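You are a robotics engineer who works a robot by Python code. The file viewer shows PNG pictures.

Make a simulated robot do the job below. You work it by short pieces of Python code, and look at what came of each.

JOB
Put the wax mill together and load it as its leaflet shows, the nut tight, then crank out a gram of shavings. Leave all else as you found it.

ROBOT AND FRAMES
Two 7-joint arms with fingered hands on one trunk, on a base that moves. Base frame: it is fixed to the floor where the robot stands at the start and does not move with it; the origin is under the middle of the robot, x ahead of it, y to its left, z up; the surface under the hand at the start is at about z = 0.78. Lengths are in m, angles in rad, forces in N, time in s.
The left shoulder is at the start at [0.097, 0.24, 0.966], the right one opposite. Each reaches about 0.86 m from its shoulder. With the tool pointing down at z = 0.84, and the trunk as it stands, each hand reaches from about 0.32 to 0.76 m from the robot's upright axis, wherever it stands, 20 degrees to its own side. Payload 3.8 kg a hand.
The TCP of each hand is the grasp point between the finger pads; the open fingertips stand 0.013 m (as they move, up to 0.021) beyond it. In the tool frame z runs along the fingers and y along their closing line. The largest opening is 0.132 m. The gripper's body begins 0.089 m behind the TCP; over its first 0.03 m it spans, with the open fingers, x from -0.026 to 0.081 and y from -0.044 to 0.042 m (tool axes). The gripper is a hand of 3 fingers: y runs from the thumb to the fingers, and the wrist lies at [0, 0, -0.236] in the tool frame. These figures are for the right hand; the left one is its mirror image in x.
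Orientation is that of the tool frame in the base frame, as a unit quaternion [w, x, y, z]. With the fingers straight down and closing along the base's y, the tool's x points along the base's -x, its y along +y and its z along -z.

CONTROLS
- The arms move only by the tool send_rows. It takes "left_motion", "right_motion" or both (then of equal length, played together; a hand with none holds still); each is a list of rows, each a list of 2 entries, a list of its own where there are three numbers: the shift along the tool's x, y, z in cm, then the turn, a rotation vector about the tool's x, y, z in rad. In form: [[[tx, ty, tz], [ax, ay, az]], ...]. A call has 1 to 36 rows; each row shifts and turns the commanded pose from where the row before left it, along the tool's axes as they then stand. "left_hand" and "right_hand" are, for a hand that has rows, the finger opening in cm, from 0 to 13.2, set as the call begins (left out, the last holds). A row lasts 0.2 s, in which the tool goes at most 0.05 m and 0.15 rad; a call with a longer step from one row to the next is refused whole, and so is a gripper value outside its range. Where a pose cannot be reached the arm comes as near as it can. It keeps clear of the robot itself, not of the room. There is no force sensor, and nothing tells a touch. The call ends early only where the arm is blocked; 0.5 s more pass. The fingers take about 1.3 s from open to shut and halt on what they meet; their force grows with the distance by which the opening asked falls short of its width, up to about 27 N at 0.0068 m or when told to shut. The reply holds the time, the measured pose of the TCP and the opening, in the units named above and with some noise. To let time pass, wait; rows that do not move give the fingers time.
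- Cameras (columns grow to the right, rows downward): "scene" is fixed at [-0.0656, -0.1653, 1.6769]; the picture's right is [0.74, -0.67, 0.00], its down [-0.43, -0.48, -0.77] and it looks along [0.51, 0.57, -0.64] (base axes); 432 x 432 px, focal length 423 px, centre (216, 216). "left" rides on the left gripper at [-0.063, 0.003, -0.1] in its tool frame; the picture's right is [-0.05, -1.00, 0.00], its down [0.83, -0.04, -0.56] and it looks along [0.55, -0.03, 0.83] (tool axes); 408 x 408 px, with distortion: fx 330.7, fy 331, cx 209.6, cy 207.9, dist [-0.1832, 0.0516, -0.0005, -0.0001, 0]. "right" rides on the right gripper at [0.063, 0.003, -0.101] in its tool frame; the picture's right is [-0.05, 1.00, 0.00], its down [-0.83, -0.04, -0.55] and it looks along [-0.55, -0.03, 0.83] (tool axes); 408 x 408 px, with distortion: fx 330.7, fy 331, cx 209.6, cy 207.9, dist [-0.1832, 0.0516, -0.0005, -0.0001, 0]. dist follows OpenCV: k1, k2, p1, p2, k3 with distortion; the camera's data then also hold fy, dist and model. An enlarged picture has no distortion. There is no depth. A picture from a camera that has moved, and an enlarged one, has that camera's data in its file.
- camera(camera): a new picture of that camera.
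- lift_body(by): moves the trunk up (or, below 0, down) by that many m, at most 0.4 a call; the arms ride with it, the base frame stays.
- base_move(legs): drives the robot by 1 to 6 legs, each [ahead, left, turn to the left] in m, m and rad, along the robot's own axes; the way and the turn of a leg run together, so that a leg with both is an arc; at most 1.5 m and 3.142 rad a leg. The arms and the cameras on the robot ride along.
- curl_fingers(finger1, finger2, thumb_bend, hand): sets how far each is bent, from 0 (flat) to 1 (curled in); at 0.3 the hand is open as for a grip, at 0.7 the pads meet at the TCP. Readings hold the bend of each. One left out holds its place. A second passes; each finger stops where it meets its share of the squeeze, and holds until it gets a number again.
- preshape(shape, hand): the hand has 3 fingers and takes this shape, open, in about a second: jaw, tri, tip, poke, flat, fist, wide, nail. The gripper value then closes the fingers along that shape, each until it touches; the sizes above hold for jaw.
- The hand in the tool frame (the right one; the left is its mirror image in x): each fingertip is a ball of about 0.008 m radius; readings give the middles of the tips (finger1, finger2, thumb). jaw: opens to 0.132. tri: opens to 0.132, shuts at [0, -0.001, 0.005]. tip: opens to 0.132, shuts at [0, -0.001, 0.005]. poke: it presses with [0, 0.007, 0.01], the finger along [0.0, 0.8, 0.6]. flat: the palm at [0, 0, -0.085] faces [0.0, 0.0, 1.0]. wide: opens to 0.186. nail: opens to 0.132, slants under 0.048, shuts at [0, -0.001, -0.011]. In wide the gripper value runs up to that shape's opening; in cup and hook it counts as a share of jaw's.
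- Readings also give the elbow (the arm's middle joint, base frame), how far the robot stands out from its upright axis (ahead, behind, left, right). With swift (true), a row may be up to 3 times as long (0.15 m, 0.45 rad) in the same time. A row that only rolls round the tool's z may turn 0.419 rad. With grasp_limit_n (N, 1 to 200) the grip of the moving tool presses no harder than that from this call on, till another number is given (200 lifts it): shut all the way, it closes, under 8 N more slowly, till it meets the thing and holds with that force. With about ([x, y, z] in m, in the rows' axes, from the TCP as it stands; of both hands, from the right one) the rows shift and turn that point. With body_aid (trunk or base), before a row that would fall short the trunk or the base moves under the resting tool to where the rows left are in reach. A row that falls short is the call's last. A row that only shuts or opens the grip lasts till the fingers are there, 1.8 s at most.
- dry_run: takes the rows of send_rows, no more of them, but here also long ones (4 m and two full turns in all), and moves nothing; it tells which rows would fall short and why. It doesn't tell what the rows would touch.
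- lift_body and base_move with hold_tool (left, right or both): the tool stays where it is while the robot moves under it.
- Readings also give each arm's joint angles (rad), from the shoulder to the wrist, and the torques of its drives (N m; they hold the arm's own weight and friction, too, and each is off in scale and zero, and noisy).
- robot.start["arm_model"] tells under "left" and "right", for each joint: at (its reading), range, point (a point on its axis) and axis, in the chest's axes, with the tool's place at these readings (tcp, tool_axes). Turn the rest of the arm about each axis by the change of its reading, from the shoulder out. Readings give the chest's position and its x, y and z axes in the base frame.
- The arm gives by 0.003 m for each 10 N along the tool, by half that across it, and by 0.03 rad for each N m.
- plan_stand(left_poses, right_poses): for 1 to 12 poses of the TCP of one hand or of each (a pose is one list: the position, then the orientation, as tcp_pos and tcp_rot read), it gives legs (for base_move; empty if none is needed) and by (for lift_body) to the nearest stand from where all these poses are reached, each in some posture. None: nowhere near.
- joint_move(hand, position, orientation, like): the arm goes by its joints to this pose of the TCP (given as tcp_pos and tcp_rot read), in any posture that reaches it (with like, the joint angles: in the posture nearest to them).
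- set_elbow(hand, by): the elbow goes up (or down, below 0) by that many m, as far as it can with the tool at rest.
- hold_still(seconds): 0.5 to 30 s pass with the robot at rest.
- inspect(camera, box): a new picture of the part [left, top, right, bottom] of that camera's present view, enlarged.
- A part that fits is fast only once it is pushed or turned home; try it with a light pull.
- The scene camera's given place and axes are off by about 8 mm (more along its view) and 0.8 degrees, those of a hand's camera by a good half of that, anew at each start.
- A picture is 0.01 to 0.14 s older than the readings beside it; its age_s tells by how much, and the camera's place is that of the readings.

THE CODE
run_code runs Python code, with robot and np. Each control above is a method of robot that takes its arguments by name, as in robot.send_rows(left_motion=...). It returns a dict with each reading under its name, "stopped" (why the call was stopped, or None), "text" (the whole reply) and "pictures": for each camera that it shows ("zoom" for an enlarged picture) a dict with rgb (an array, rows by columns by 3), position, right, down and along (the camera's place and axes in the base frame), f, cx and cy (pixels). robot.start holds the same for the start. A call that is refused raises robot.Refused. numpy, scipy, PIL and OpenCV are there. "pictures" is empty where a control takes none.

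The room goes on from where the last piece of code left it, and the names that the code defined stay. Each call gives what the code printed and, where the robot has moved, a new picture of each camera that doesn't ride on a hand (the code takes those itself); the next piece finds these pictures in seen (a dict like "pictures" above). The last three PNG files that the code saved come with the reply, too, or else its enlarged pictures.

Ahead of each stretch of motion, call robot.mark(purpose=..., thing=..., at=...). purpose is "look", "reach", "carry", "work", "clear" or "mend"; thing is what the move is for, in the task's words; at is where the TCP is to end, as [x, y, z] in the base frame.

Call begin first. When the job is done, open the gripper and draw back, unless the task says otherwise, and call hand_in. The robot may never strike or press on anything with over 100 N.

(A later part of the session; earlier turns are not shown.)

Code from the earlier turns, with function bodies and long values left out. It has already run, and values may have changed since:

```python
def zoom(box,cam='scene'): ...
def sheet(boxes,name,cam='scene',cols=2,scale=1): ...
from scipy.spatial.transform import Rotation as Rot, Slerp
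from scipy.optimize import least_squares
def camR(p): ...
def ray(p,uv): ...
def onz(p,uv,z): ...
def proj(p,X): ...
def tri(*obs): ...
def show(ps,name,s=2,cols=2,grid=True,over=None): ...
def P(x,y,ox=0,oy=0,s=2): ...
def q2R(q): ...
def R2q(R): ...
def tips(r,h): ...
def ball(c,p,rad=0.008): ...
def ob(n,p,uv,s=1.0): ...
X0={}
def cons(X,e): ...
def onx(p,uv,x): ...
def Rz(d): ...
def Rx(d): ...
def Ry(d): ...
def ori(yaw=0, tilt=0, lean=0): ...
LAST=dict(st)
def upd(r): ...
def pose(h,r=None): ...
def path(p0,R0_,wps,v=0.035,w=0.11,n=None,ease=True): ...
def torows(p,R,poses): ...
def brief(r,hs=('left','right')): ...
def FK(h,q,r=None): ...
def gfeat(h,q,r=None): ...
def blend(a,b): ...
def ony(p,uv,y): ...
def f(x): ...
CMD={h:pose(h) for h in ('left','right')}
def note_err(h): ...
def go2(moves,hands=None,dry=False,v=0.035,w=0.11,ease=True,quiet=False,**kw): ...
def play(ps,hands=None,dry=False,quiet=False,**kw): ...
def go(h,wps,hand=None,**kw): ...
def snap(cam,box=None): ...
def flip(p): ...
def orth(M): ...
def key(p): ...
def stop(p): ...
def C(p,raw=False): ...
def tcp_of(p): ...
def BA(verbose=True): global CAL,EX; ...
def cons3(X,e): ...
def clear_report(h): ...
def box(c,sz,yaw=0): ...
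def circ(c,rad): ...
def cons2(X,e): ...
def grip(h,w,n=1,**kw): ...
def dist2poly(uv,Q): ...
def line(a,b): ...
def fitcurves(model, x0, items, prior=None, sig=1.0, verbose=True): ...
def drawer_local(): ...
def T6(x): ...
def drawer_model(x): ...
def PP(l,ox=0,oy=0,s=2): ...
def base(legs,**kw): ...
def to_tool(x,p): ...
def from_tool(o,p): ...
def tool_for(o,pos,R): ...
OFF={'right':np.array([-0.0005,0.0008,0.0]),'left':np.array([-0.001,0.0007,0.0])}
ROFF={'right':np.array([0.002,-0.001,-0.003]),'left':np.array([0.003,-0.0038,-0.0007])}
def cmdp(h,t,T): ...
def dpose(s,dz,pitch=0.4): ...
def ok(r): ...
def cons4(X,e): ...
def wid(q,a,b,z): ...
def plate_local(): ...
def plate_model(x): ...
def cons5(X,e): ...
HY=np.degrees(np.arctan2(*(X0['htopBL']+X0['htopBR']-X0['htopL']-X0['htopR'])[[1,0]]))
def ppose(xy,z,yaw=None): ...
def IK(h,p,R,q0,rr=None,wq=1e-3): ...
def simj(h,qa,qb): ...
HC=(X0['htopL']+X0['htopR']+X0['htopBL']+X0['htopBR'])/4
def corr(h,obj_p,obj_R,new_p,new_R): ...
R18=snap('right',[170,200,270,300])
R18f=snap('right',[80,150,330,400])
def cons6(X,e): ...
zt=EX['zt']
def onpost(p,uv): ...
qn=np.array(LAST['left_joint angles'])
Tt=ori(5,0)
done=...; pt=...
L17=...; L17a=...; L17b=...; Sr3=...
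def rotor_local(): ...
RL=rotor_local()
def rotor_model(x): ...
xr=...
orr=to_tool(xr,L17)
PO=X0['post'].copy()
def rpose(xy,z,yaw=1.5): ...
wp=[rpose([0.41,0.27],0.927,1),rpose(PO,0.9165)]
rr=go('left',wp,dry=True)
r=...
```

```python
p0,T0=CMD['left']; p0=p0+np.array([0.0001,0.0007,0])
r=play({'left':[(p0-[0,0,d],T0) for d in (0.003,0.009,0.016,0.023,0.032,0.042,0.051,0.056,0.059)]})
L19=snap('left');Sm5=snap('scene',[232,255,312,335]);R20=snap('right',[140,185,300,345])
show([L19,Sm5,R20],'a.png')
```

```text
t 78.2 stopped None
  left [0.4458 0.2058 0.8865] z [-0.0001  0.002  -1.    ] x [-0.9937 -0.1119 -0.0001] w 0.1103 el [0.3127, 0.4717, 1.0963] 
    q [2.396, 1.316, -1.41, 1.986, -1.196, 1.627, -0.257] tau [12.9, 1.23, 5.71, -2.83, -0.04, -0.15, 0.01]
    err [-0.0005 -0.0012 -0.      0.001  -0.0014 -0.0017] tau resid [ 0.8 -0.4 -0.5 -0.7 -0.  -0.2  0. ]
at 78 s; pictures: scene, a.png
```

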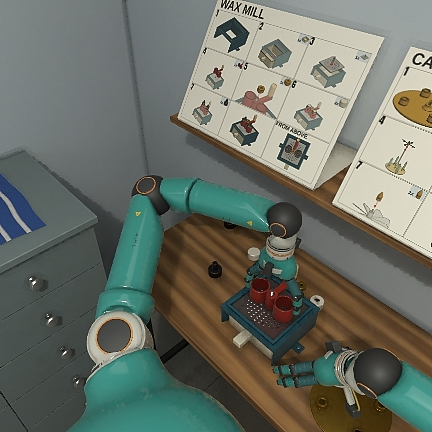

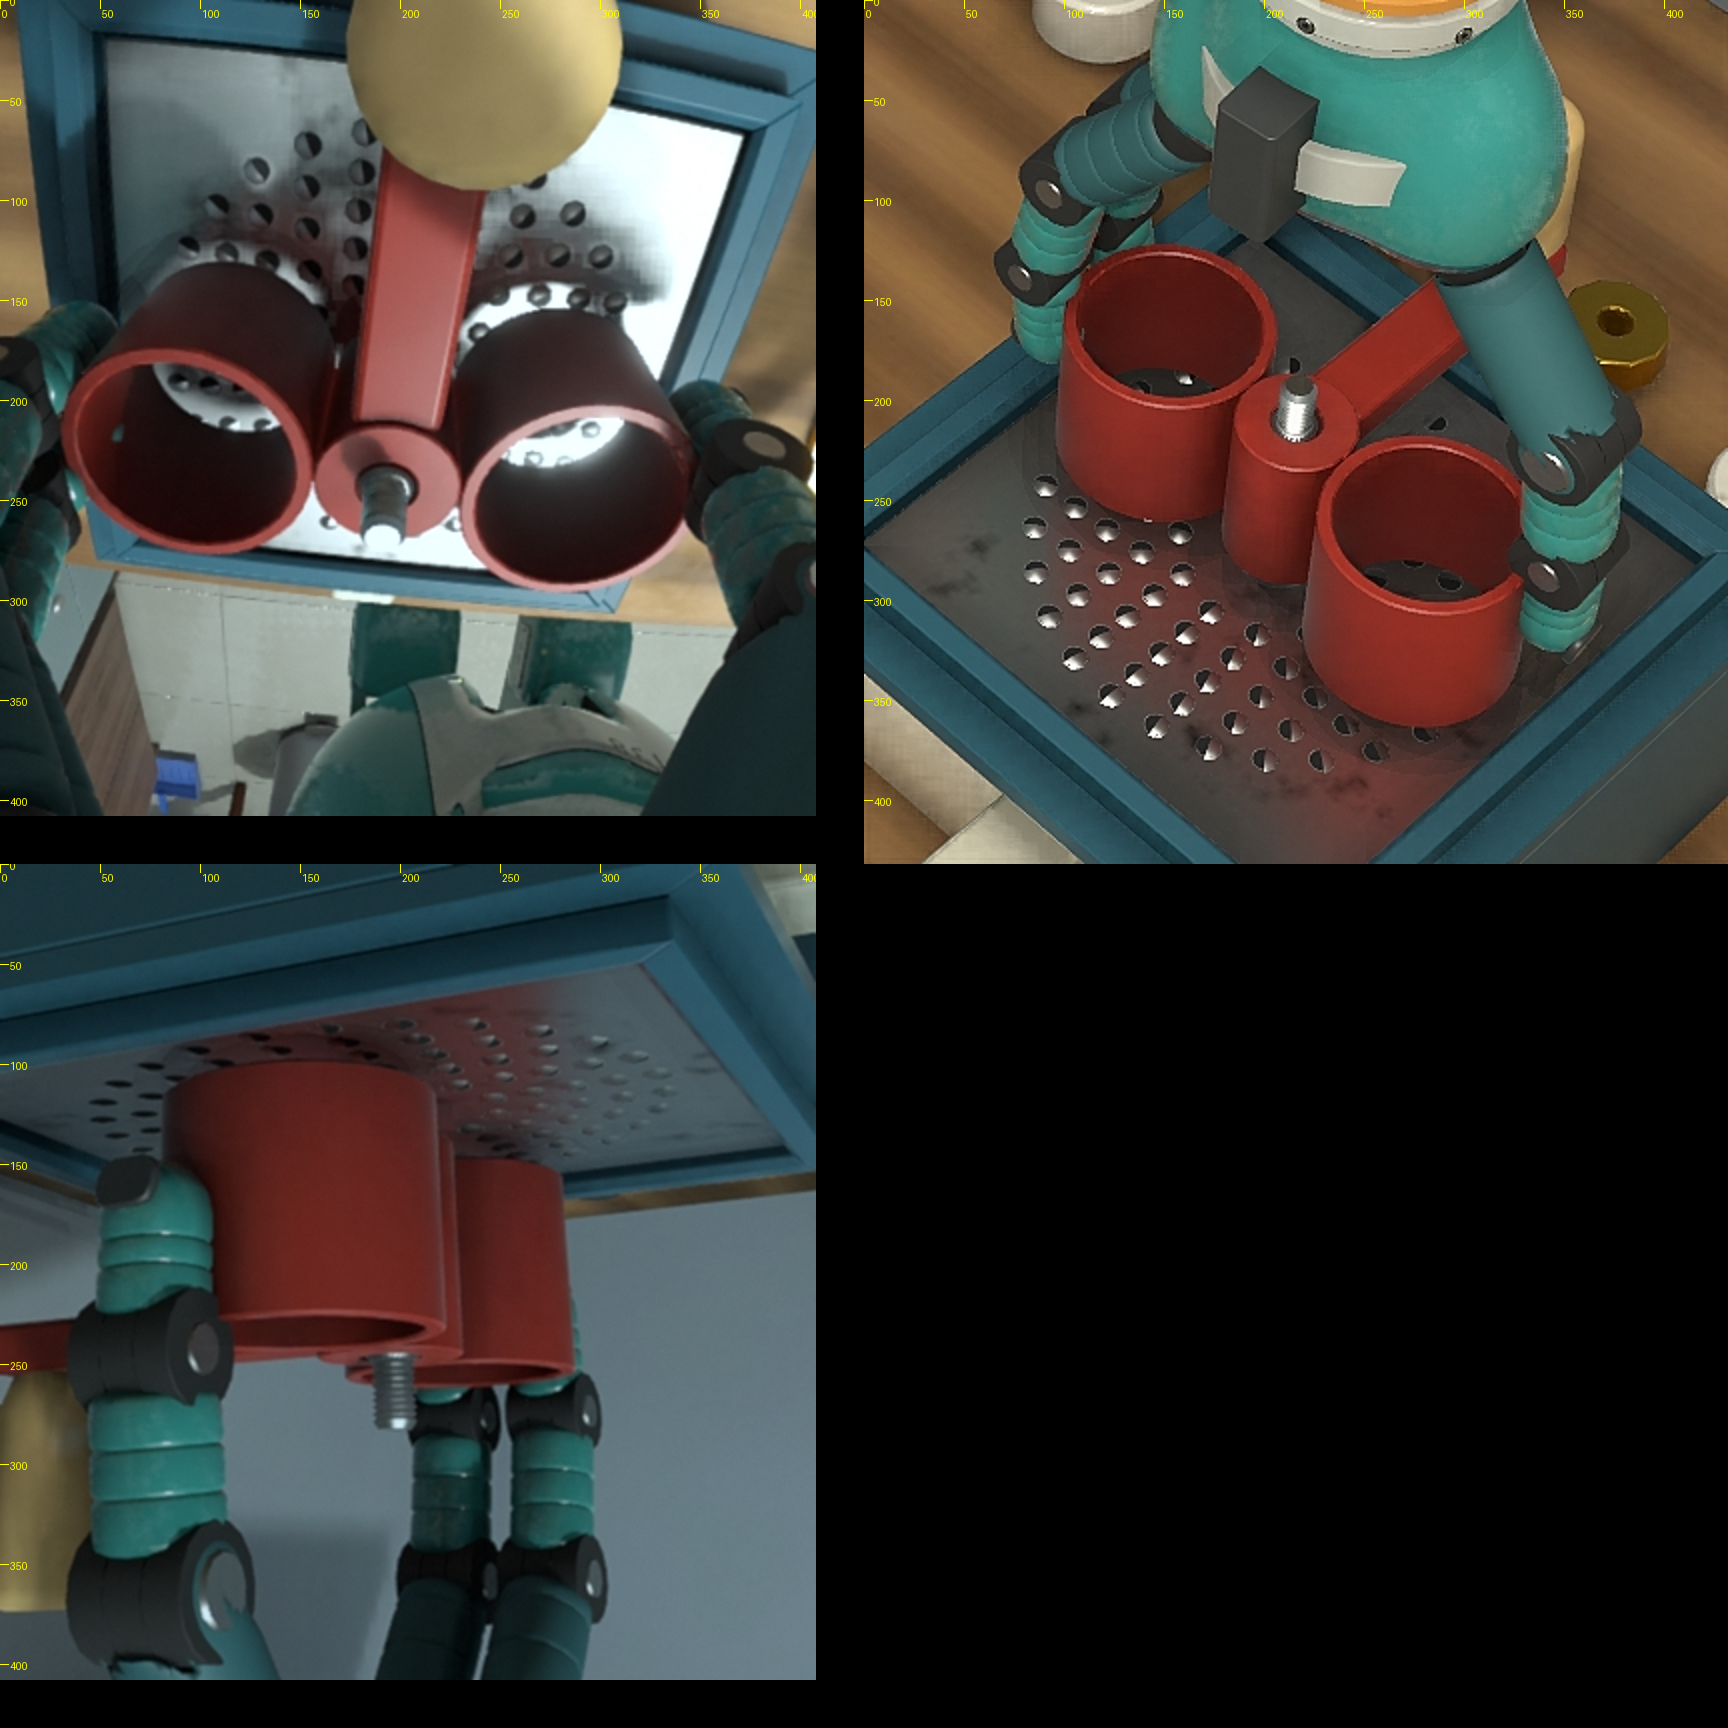

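```python
robot.mark(purpose='clear',thing='rotor with crank',at=[0.44,0.22,0.935])
p0,T0=CMD['left']
r=play({'left':[(p0,T0)]},{'left':13.2},quiet=True); print(LAST['left_grip_width'])
def hand_spheres(w,h='left'):
    a=w/2+0.008; S=[]
    # tip, distal knuckle, middle knuckle, root (y,z,r)
    k=np.clip((a-0.008)/0.067,0,1)
    ch=[(a,0.005,0.0085),(0.026+k*0.050,-0.010-0.008*k,0.011),(0.040+k*0.026,-0.038-0.007*k,0.012),(0.03,-0.088,0.013)]
    for x,s in ((-0.012,1),(0.012,1),(0,-1)):
        for (y0,z0,r0),(y1,z1,r1) in zip(ch[:-1],ch[1:]):
            for t in (0,0.5): S.append([x,s*(y0+(y1-y0)*t),z0+(z1-z0)*t,r0+(r1-r0)*t])
    sg=-1 if h=='left' else 1
    S+=[[0,0.02,-0.108,0.027],[0,-0.02,-0.108,0.027],[0,0,-0.14,0.038],[0,0,-0.19,0.038],[0,0,-0.236,0.042],[sg*0.066,0,-0.108,0.02],[-sg*0.034,0,-0.10,0.014]]
    return np.array(S)
def dcyl(P_,c,rad,ztop):
    return np.hypot(np.maximum(np.hypot(P_[:,0]-c[0],P_[:,1]-c[1])-rad,0),np.maximum(P_[:,2]-ztop,0))
OBST={'w1':((0.449,0.42),0.018,0.825),'w2':((0.6164,0.539),0.018,0.825),'s1':((0.5774,0.395),0.018,0.801),'s2':((0.573,0.162),0.018,0.801)}
ROT={'yaw':1.5}
def check(poses,w,skip=(),h='left',load=None):
    S=hand_spheres(w,h)
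    if load is not None: S=np.vstack([S,load])
    out={}
    for i,(p,T) in enumerate(poses):
        Q=p+S[:,:3]@T.T; rr=S[:,3]; L=(Q[:,:2]-HC[:2])@Rz(HY)[:2,:2]; a=np.radians(ROT['yaw']); u=np.array([np.cos(a),np.sin(a)]);v=np.array([-u[1],u[0]]);c=PO[:2]
        d={'shelf':np.hypot(np.maximum(0.505-0.027*(Q[:,1]-0.22)-Q[:,0],0),np.maximum(1.148-Q[:,2],0)),'wall':0.707-0.027*(Q[:,1]-0.25)-Q[:,0],'table':Q[:,2]-zt,
           'housing':np.linalg.norm(np.c_[np.maximum(np.abs(L)-0.085,0),np.maximum(Q[:,2]-0.855,0)],axis=1),'knob':dcyl(Q,c+0.074*u,0.011,0.939),
           'cups':np.minimum(dcyl(Q,c+0.037*v,0.0235,0.897),dcyl(Q,c-0.037*v,0.0235,0.897)),'post':dcyl(Q,c,0.005,0.915),
           'bracket':np.hypot(np.maximum(np.abs(Q[:,1]-0.565)-0.008,0),np.maximum((1.065+(0.70-Q[:,0])*0.6-Q[:,2])*0.857,0))}
        for k,o in OBST.items(): d[k]=dcyl(Q,*o)
        for k in d:
            if k in skip: continue
            x=(d[k]-rr).min()
            if k not in out or x<out[k][0]: out[k]=(round(float(x),3),i)
    print({k:v for k,v in out.items() if v[0]<0.03})
NUT=X0['nut0'].copy()
wp=[cmdp('left',[0.443,0.207,0.925],ori(6,0)),cmdp('left',[0.437,0.26,0.937],ori(6,0)),cmdp('left',[0.445,0.345,0.895],ori(6,0,2)),cmdp('left',[0.52,0.362,0.853],ori(6,0,3)),cmdp('left',[0.582,0.31,0.85],ori(5,0,1)),cmdp('left',[NUT[0],NUT[1],0.835],ori(5,0))]
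ps=path(*CMD['left'],wp,0.035); print(len(ps)); check(ps[:5],0.132);check(ps[4:9],0.10); check(ps[8:],0.05)
rr=go('left',wp,dry=True)
print(proj(C(R18f),[[0.70,0.565,1.065]]),onx(C(R18f),P(1187,1621,864,864),0.697),ony(C(R18f),P(1280,1679,864,864),0.565))
```

```text
0.1319
15
{'shelf': (0.019, 0), 'cups': (0.006, 0), 'post': (0.011, 3)}
{'shelf': (0.012, 3), 'housing': (-0.001, 4), 'cups': (0.005, 1), 'post': (0.027, 0), 'w1': (0.027, 3)}
{'shelf': (0.016, 0), 'housing': (0.015, 0), 'knob': (0.019, 6), 's2': (0.025, 6)}
15 every row is in reach
left fingertips at the last pose, as now bent (base frame): [[0.594, 0.299, 0.831], [0.57, 0.297, 0.831], [0.595, 0.148, 0.832]]
[[140.6032 381.6541]] [0.697  0.6157 1.0694] [0.6059 0.565  1.0878]
at 79 s; pictures: scene
```

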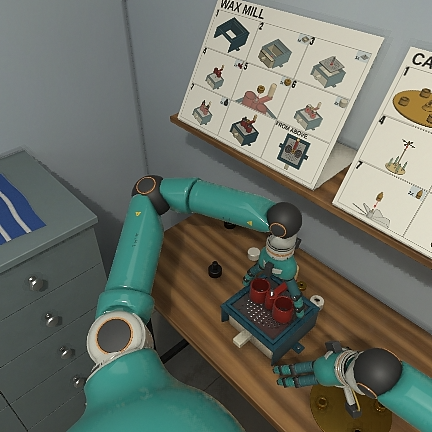

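```python
OFF['left']=np.array([-0.0002,-0.0005,0.0]);ROFF['left']=np.array([0.002,-0.001,-0.001])
r=go('left',[cmdp('left',[0.4435,0.207,0.926],ori(6,0))],v=0.03,ease=False,quiet=True)
wp=[cmdp('left',[0.437,0.265,0.937],ori(6,0)),cmdp('left',[0.445,0.352,0.89],ori(6,0,2)),cmdp('left',[0.52,0.365,0.849],ori(6,0,3)),cmdp('left',[0.584,0.31,0.847],ori(5,0,1)),cmdp('left',[NUT[0]+0.001,NUT[1],0.832],ori(5,0))]
ps=path(*CMD['left'],wp,0.035); check(ps[:3],0.11); check(ps[3:5],0.08); check(ps[5:],0.045)
robot.mark(purpose='reach',thing='nut',at=[NUT[0],NUT[1],0.795])
r=play({'left':ps[:7]},{'left':4.5}); clear_report('left')
```

```text
{'shelf': (0.021, 0), 'cups': (0.02, 0), 'post': (0.008, 2)}
{'shelf': (0.025, 1), 'cups': (0.012, 0)}
{'shelf': (0.017, 1), 'housing': (0.018, 2), 'knob': (0.02, 8), 'w1': (0.026, 1), 's2': (0.024, 8)}
t 82.1 stopped None
  left [0.4809 0.3626 0.8619] z [ 0.0403 -0.0039 -0.9992] x [-0.9938 -0.104  -0.0396] w 0.0467 el [0.2355, 0.5461, 1.0748] 
    q [2.297, 1.649, -1.478, 1.888, -1.297, 1.592, -0.724] tau [10.16, 0.4, 6.47, -2.24, -0.12, -0.16, -0.06]
    err [-0.0015 -0.0001  0.0006 -0.0019  0.0036 -0.0017] tau resid [-0.  -0.8 -0.  -0.5 -0.1 -0.2 -0.1]
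  elbow [0.2355 0.5441 1.0737] wrist [0.4731 0.364  1.0978] forearm axis to shelf 0.054 to rod 0.786
at 82 s; pictures: scene
```

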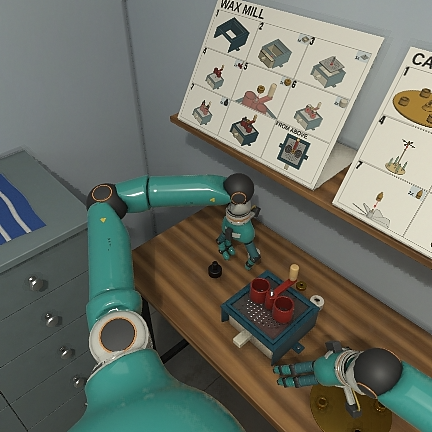

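```python
Sm6=snap('scene',[238,255,310,327]);R21=snap('right',[165,220,255,310]);R21f=snap('right',[80,150,330,400])
r=play({'left':ps[7:]}); clear_report('left')
L20=snap('left');L20a=snap('left',[140,90,260,210])
show([L20,L20a,Sm6,R21],'a.png')
```

```text
t 83.9 stopped None
  left [0.5885 0.2243 0.8325] z [-0.0058 -0.0043 -1.    ] x [-0.9959 -0.0899  0.0062] w 0.046 el [0.3629, 0.4176, 1.0577] 
    q [2.265, 1.094, -1.477, 1.414, -1.333, 1.581, -0.667] tau [15.71, 2.8, 6.42, -2.59, 0.1, -0.03, -0.11]
    err [-0.0002 -0.0009  0.0005 -0.0023  0.0048  0.0018] tau resid [-0.3 -0.6 -0.1 -1.2  0.1 -0.  -0.1]
  elbow [0.3641 0.4229 1.0578] wrist [0.5896 0.2267 1.0678] forearm axis to shelf 0.077 to rod 0.669
at 84 s; pictures: scene, a.png
```

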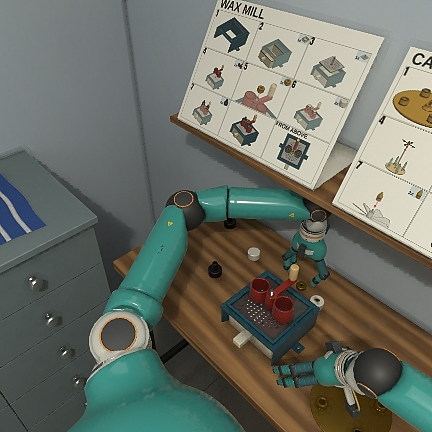

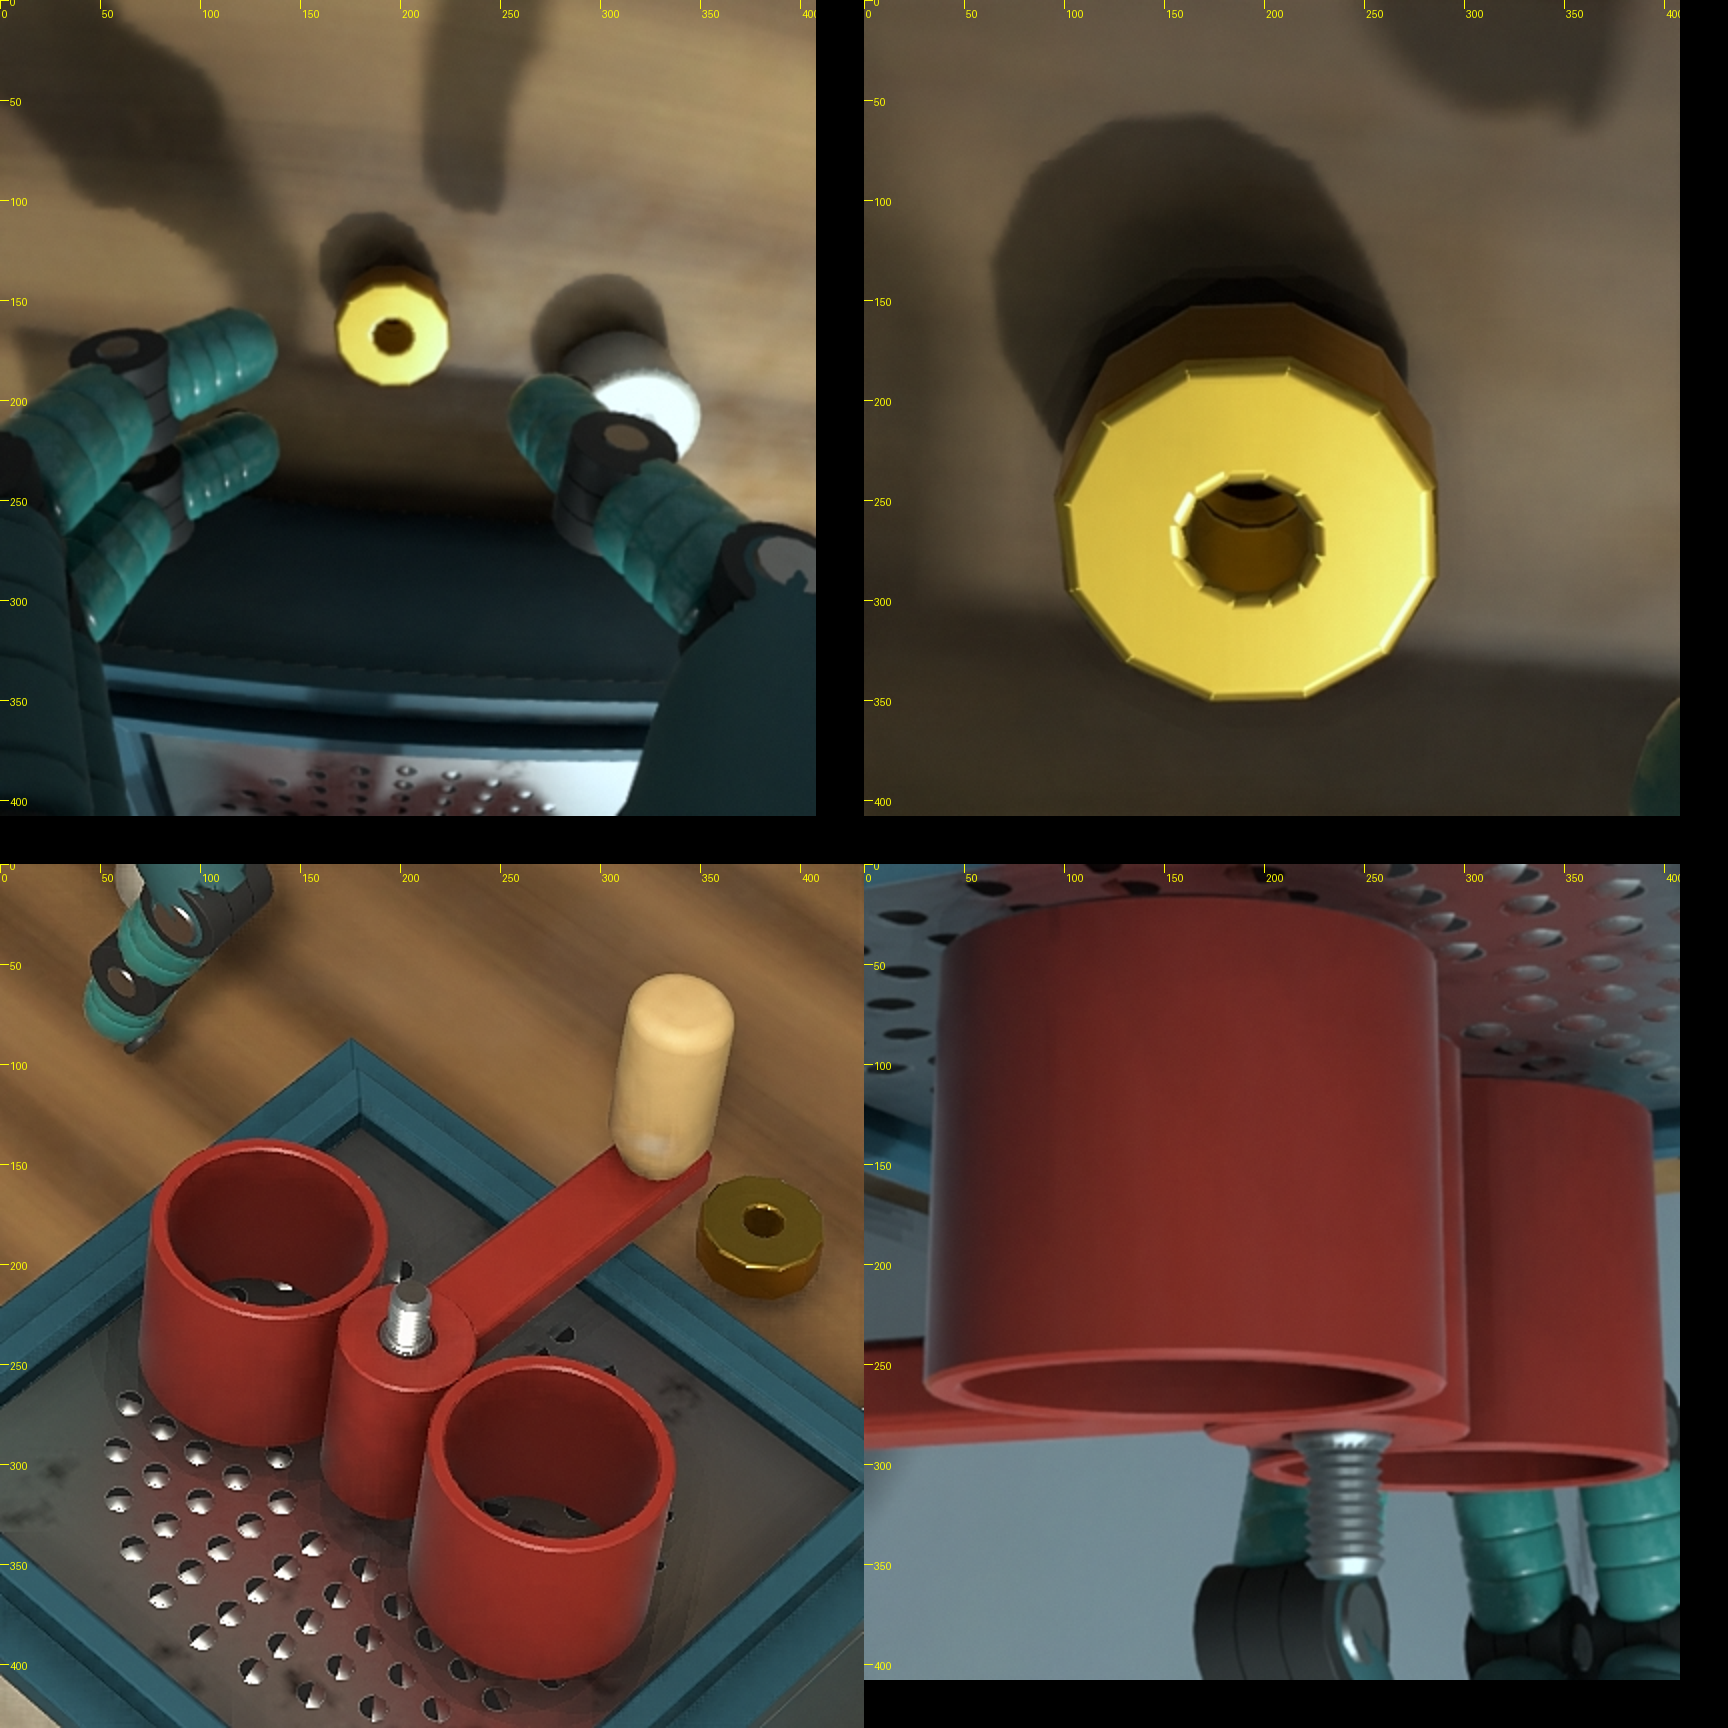

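```python
ob('nut0',L20a,P(1249,538,864),1.5);ob('nut0',Sm6,P(764,1219,0,864),1.2)
ob('post2',Sm6,P(412,1294,0,864));ob('post2',R21,P(1346,1578,864,864),1.5)
for n,q in [('htopR',(1517,965)),('htopBR',(905,1086)),('roBR',(958,1114)),('roFR',(1481,1020)),('htopL',(1613,1145)),('roFL',(1583,1162))]: ob(n,R21f,P(*q,864,864),0.9)
sd=BA(False); print(X0['nut0'],X0['post2'],X0['post'])
def nut_local(rad=0.0143,h1=0.0155,h0=0.004):
    a=np.radians(15+30*np.arange(13)); V=np.c_[rad*np.cos(a),rad*np.sin(a),0*a]
    d={'top':V+[0,0,h1],'low':V+[0,0,h0],'c':np.array([[0,0,h1+0.0006]])}
    return d
def nm(x):
    return {k:v@Rz(np.degrees(x[2])).T+[x[0],x[1],zt] for k,v in nut_local(x[3],x[4],x[5]).items()}
vt=[(1186,362),(1292,357),(1383,403),(1436,487),(1437,580),(1391,657),(1308,698),(1211,701),(1125,663),(1066,592),(1054,496),(1096,412)]
W=np.array([onz(C(L20a),P(*v,864),X0['nut0'][2]-0.0006) for v in vt]); c=W.mean(0); ang=np.degrees(np.arctan2(*(W-c)[:,[1,0]].T))
print(c,np.linalg.norm(W-c,axis=1).mean(),((ang-15)%30).round(1))
NY=float(np.median((ang-15)%30))
o,d=ray(C(L20a),P(1242,304,864)); f=np.array([np.cos(np.radians(NY)),np.sin(np.radians(NY))]); s=((c[:2]-o[:2])@f+0.0143*np.cos(np.radians(15)))/(d[:2]@f); print('lower edge z',(o+s*d)[2]-zt)
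t,T=tcp_of(L20); print('nut in tool',T.T@(X0['nut0']-t),t-CMD['left'][0],Rot.from_matrix(T@CMD['left'][1].T).as_rotvec())
PO=X0['post2'].copy()
print('hub top',onpost(C(R21),P(1336,1432,864,864)),'shoulder',onpost(C(R21),P(1342,1447,864,864)))
```

```text
[0.5875 0.2247 0.7966] [0.4382 0.2057 0.9111] [0.4385 0.206  0.9103]
[0.5872 0.2246 0.796 ] 0.013964296619830492 [10.2 10.3 11.1 10.3  9.5 10.  10.8 10.5 11.  11.3  9.7 10.2]
lower edge z 0.006027417667693102
nut in tool [0.0006 0.0004 0.0362] [-0.0004 -0.0007  0.0007] [-0.0028  0.0044  0.0026]
hub top [0.4388 0.2058 0.8969] shoulder [0.4383 0.206  0.8984]
at 84 s; pictures: none, as the robot has not moved
```

```python
OFF['left']=np.array([-0.0003,-0.0007,0.0004]);ROFF['left']=np.array([-0.0025,0.0045,0.002])
T=ori(NY,0); tp=np.r_[0.5873,0.2246,zt+0.0158]-T@np.array([0.0007,0.0012,0])
wp=[cmdp('left',tp,T)]; check(path(*CMD['left'],wp,0.015),0.04)
r=go('left',wp,hand=3.9,v=0.015,quiet=True)
r=grip('left',0.0)
print(LAST['left_fingertips'],LAST['left_bend'])
L21=snap('left');L21a=snap('left',[140,130,280,270])
show([L21,L21a],'a.png')
```

```text
{'table': (0.002, 4), 'knob': (0.019, 4), 's2': (0.004, 4)}
t 86.8 stopped None
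  left [0.5892 0.2253 0.7953] z [ 0.0018  0.0022 -1.    ] x [-0.9838 -0.1793 -0.0022] w 0.0206 el [0.3648, 0.422, 1.0461] 
    q [2.218, 1.087, -1.515, 1.44, -1.363, 1.501, -0.564] tau [16.63, 2.51, 6.27, -2.27, 0.01, -0.07, -0.03]
    err [ 0.0007  0.0011 -0.0006 -0.0003  0.0027  0.0023] tau resid [ 0.5 -1.1 -0.3 -1.   0.  -0.1 -0. ]
[[-0.0117, 0.015, 0.0053], [0.0121, 0.0171, 0.0055], [-0.0004, -0.018, 0.0028]] [0.66, 0.64, 0.64]
at 87 s; pictures: scene, a.png
```

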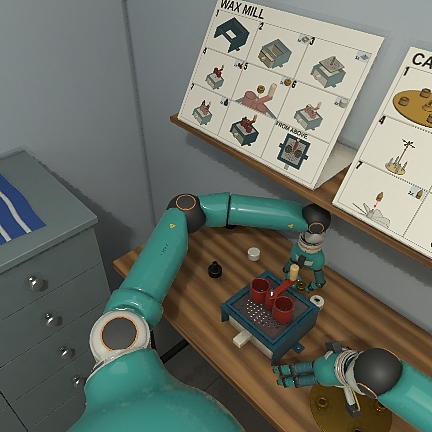

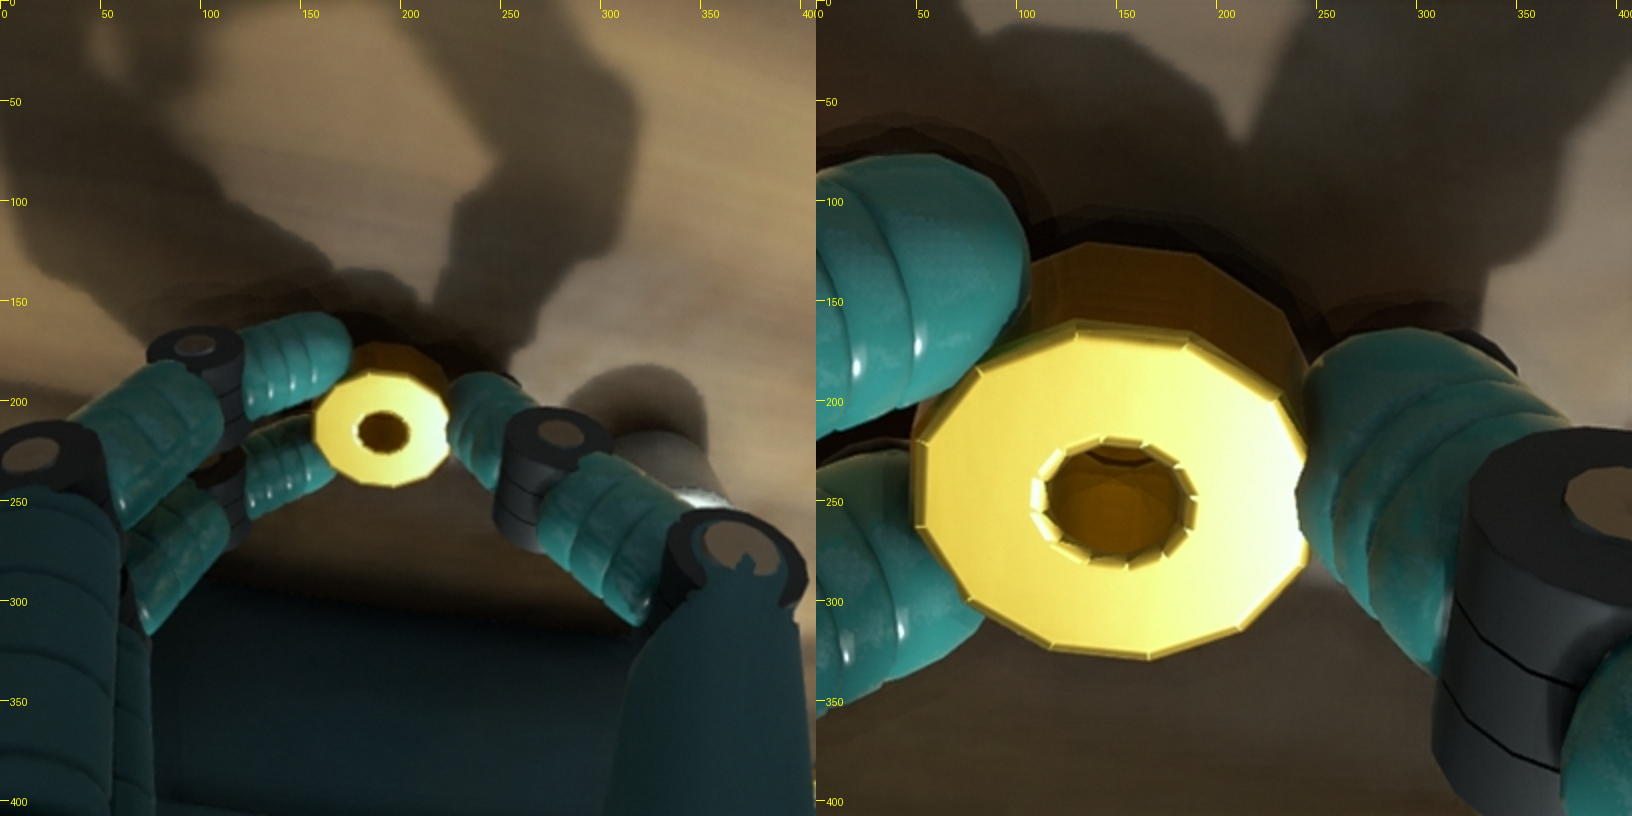

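```python
def nut_fit(p,verts,ox=0,oy=0,s=2):
    # pose of the nut's top face from its vertices (clockwise in the picture); returns centre and axis in the tool frame
    q=C(p);t,T=tcp_of(p);U=np.array([P(*v,ox,oy,s) if v else (np.nan,np.nan) for v in verts])
    best=None
    for k in range(12):
        def f(x):
            a=np.radians(15+30*(np.arange(12)+k))+x[3]; V=np.c_[0.014*np.cos(a),0.014*np.sin(a),0*a]@Rot.from_rotvec([x[4],x[5],0]).as_matrix().T+x[:3]
            e=(proj(q,t+V@T.T)-U).ravel(); return np.r_[e[~np.isnan(e)],x[4:]/0.02]
        s_=least_squares(f,np.zeros(6),x_scale=0.001)
        if abs(s_.x[3])<0.27 and (best is None or s_.cost<best.cost): best=s_
    return best.x,best.cost
print(nut_fit(L21a,[(1076,320),(1190,332),(1283,394),None,None,(1244,632),(1149,660),(1048,649),(966,602),(916,527),(917,439),(976,366)],816))
t,T=tcp_of(L21); print('by table height',T.T@(onz(C(L21a),P(1114,502,816),X0['nut0'][2])-t))
robot.mark(purpose='carry',thing='nut',at=[PO[0],PO[1],0.93])
p0,T0=CMD['left']
wp=[(p0+[0,0.004,0.03],T0),cmdp('left',[0.584,0.31,0.846],ori(25,0,1)),cmdp('left',[0.52,0.365,0.849],ori(60,0,3)),cmdp('left',[0.445,0.35,0.895],ori(100,0,2)),cmdp('left',[0.433,0.27,0.94],ori(145,0)),cmdp('left',[PO[0],PO[1]+0.001,0.934],ori(183,0))]
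ps=path(*CMD['left'],wp,0.04,0.145); print(len(ps)); check(ps,0.021,load=[[0,0,0.005,0.014]])
rr=play({'left':ps},dry=True)
```

```text
(array([ 0.0043,  0.0011,  0.0019,  0.0554,  0.0085, -0.0021]), np.float64(9.464460069140916))
by table height [ 0.0027  0.0013 -0.0006]
24
{'shelf': (0.016, 9), 'table': (0.011, 0), 'knob': (0.019, 0), 'cups': (0.02, 23), 'post': (-0.0, 23), 's2': (0.017, 0)}
24 every row is in reach
left fingertips at the last pose, as now bent (base frame): [[0.427, 0.192, 0.929], [0.451, 0.191, 0.929], [0.437, 0.226, 0.931]]
at 87 s; pictures: scene
```

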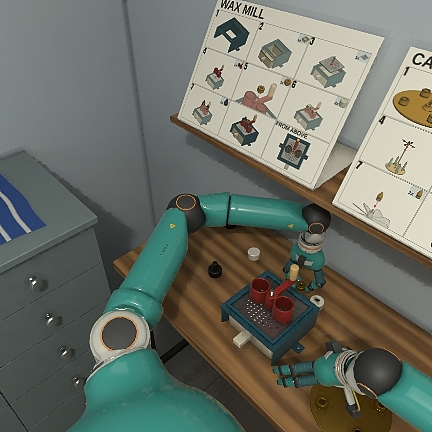

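```python
NO=np.array([0.0027,0.0013,0.0])
OFF['left']=np.array([-0.0003,-0.0007,0.0]);ROFF['left']=np.array([0.001,0.0,0.0])
T=ori(183,0)
wp[-1]=cmdp('left',np.r_[PO[:2],0.9335]-T@NO,T)
ps=path(*CMD['left'],wp,0.04,0.145)
r=play({'left':ps}); clear_report('left'); print(LAST['left_fingertips'])
L22=snap('left');L22a=snap('left',[140,130,280,270]);Sm7=snap('scene',[238,250,310,322]);R22=snap('right',[172,255,252,335]);R22f=snap('right',[80,150,330,400])
show([L22,L22a,Sm7,R22],'a.png')
```

```text
t 92.0 stopped None
  left [0.4376 0.207  0.9336] z [ 0.0021 -0.0019 -1.    ] x [0.9986 0.052  0.0019] w 0.0196 el [0.2932, 0.469, 1.1325] 
    q [2.621, 1.335, -1.548, 1.953, -1.068, 1.641, 2.791] tau [12.37, -0.1, 5.58, -3.29, 0.04, -0.05, -0.01]
    err [ 0.0019 -0.0006  0.0001 -0.0009 -0.0021 -0.0004] tau resid [ 0.9 -0.3 -0.3 -0.5  0.  -0.  -0. ]
  elbow [0.295  0.4691 1.1335] wrist [0.4349 0.2073 1.1693] forearm axis to shelf 0.065 to rod 0.628
[[-0.0117, 0.015, 0.0053], [0.0117, 0.0184, 0.0048], [-0.0004, -0.018, 0.0028]]
at 92 s; pictures: scene, a.png
```

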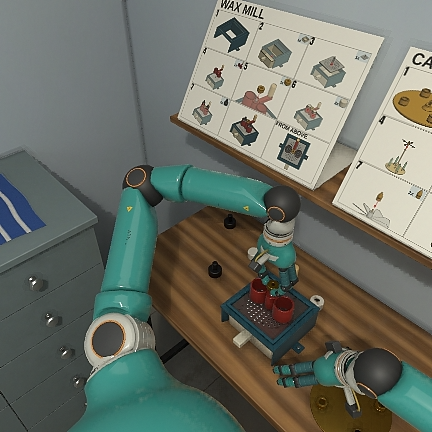

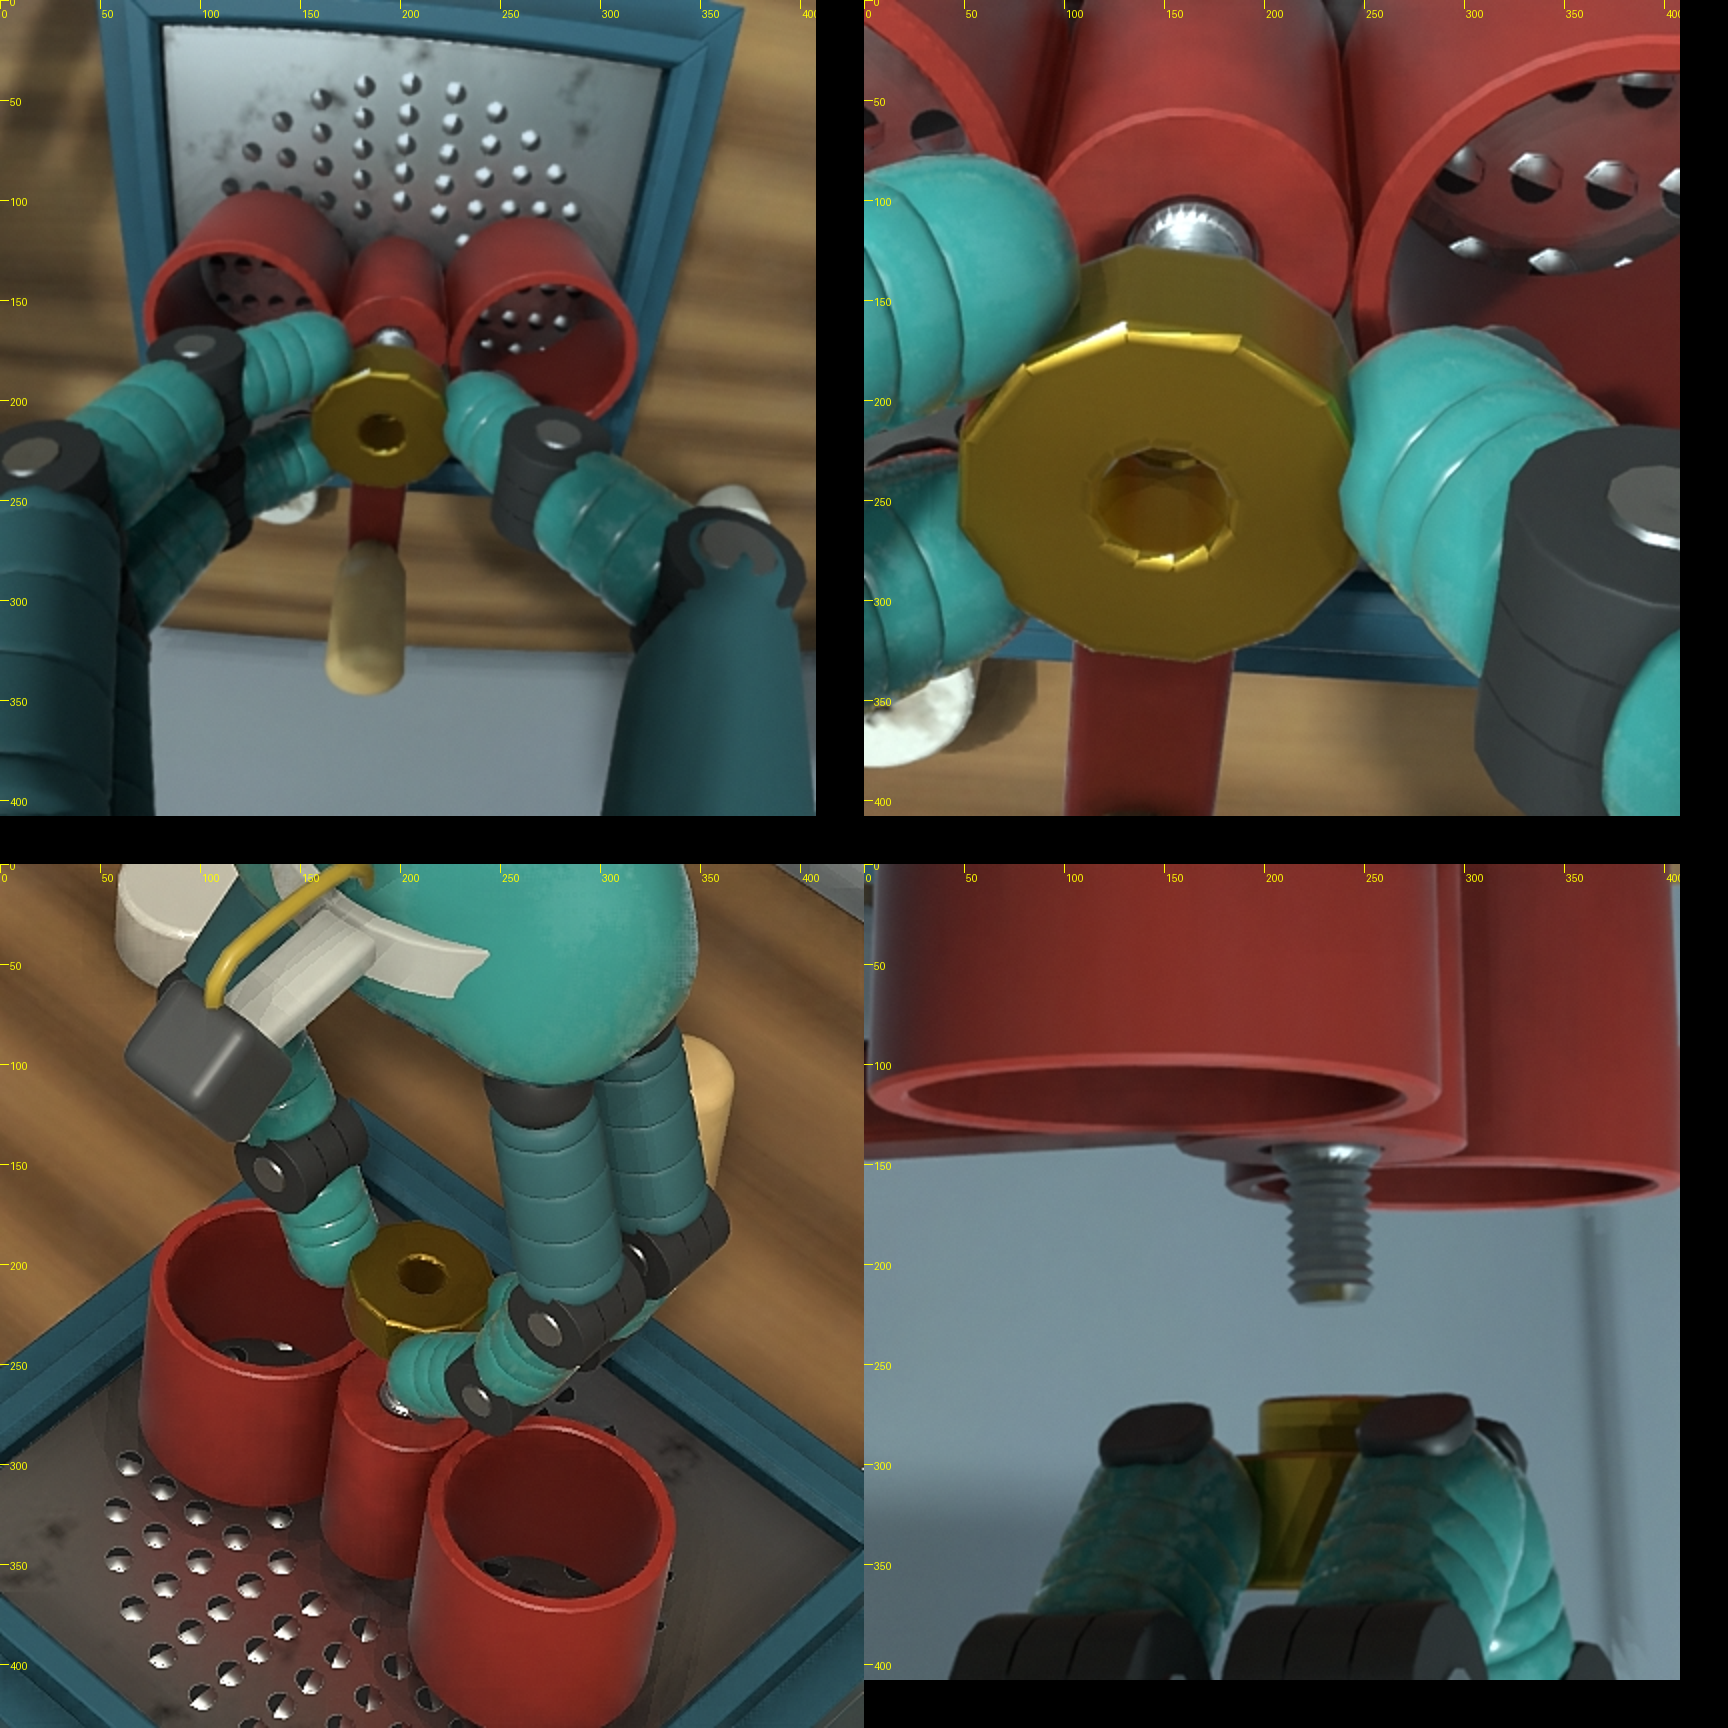

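```python
L22b=snap('left',[290,0,400,110]);L22c=snap('left',[30,0,140,110])
show([C(L22b),C(L22c)],'a.png',over=[np.array([X0[t+n] for n in('FL','BL','BR','FR','FL')]) for t in('ro','ri')]+[np.array([X0[n] for n in('htopL','htopBL','htopBR','htopR','htopL')])])
ob('hub1',L22a,P(1192,248,864),2);ob('hub1',Sm6,P(407,1335,0,864),1.5)
ob('nut1',L22a,P(1163,503,864),1.5);ob('nut1',Sm7,P(422,1273,0,864),1.2)
ob('htopL',L22,P(743,7),0.7);ob('roFL',L22,P(706,43),0.7);ob('knob1',L22,P(365,668),2);ob('knob1',Sm6,P(681,1009,0,864),2)
ob('post2',R22,P(1331,1302,864,864),1.5)
for n,q in [('htopR',(1517,965)),('htopBR',(905,1086)),('roBR',(958,1114)),('roFR',(1481,1020)),('htopL',(1613,1145)),('roFL',(1583,1162))]: pass
def cons7(X,e): return list((X['hub1']-X['post2'])[:2]/0.0006)+[(X['hub1'][2]-X['post2'][2]+0.014)/0.0005]
CONS=[cons,cons2,cons3,cons4,cons5,cons6,cons7]
sd=BA(); print(X0['nut1'],sd['nut1'],X0['post2'],X0['hub1'],X0['knob1']); PO=X0['post2'].copy()
print('nut-post',X0['nut1']-PO); t,T=tcp_of(L22); print('in tool',T.T@(X0['nut1']-t),t-CMD['left'][0],Rot.from_matrix(T@CMD['left'][1].T).as_rotvec())
print('boss bottom',onpost(C(R22),P(1335,1398,864,864)),'boss left',onpost(C(R22),P(1260,1420,864,864))-PO,'body bottom',onpost(C(R22),P(1300,1455,864,864)),'top',onpost(C(R22),P(1280,1588,864,864)))
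nc=X0['nut1']
show([C(R22)],'b.png',over=[circ(nc-[0,0,0.016],0.007),circ(nc-[0,0,0.0],0.0137),circ(nc-[0,0,0.011],0.0137),circ(PO,0.003)])
```

```text
cost 114.45445209585421 731 360
scene [-0.017  -0.0124 -0.0039  0.0065  0.0023 -0.0135] sd [0.002  0.0018 0.0013 0.002  0.0021 0.0011]
left [ 0.0039  0.01   -0.003   0.0047 -0.0034 -0.006 ] sd [0.0028 0.0024 0.0017 0.0006 0.0007 0.0007]
right [-0.0145  0.0019 -0.0014 -0.0007 -0.005  -0.006 ] sd [0.0013 0.0015 0.0011 0.0005 0.0007 0.0005]
{'zt': (0.7804, 0.0008), 'pt': (0.0023, 0.0005), 'hh': (0.0677, 0.0004), 'hr': (0.0067, 0.0002), 'wo': (0.1487, 0.0003), 'wi': (0.1362, 0.0004)}
[0.4384 0.2057 0.935 ] [0.0011 0.0005 0.0016] [0.4388 0.2061 0.9109] [0.4391 0.2064 0.897 ] [0.5151 0.2073 0.9338]
nut-post [-0.0004 -0.0004  0.0242]
in tool [ 0.0021  0.0009 -0.0009] [ 0.0005 -0.0011  0.0006] [-0.0005 -0.0026  0.0011]
boss bottom [0.4387 0.2058 0.9191] boss left [ 0.0061 -0.0028  0.0099] body bottom [0.4417 0.2046 0.9238] top [0.4437 0.2038 0.9349]
at 92 s; pictures: a.png, b.png
```

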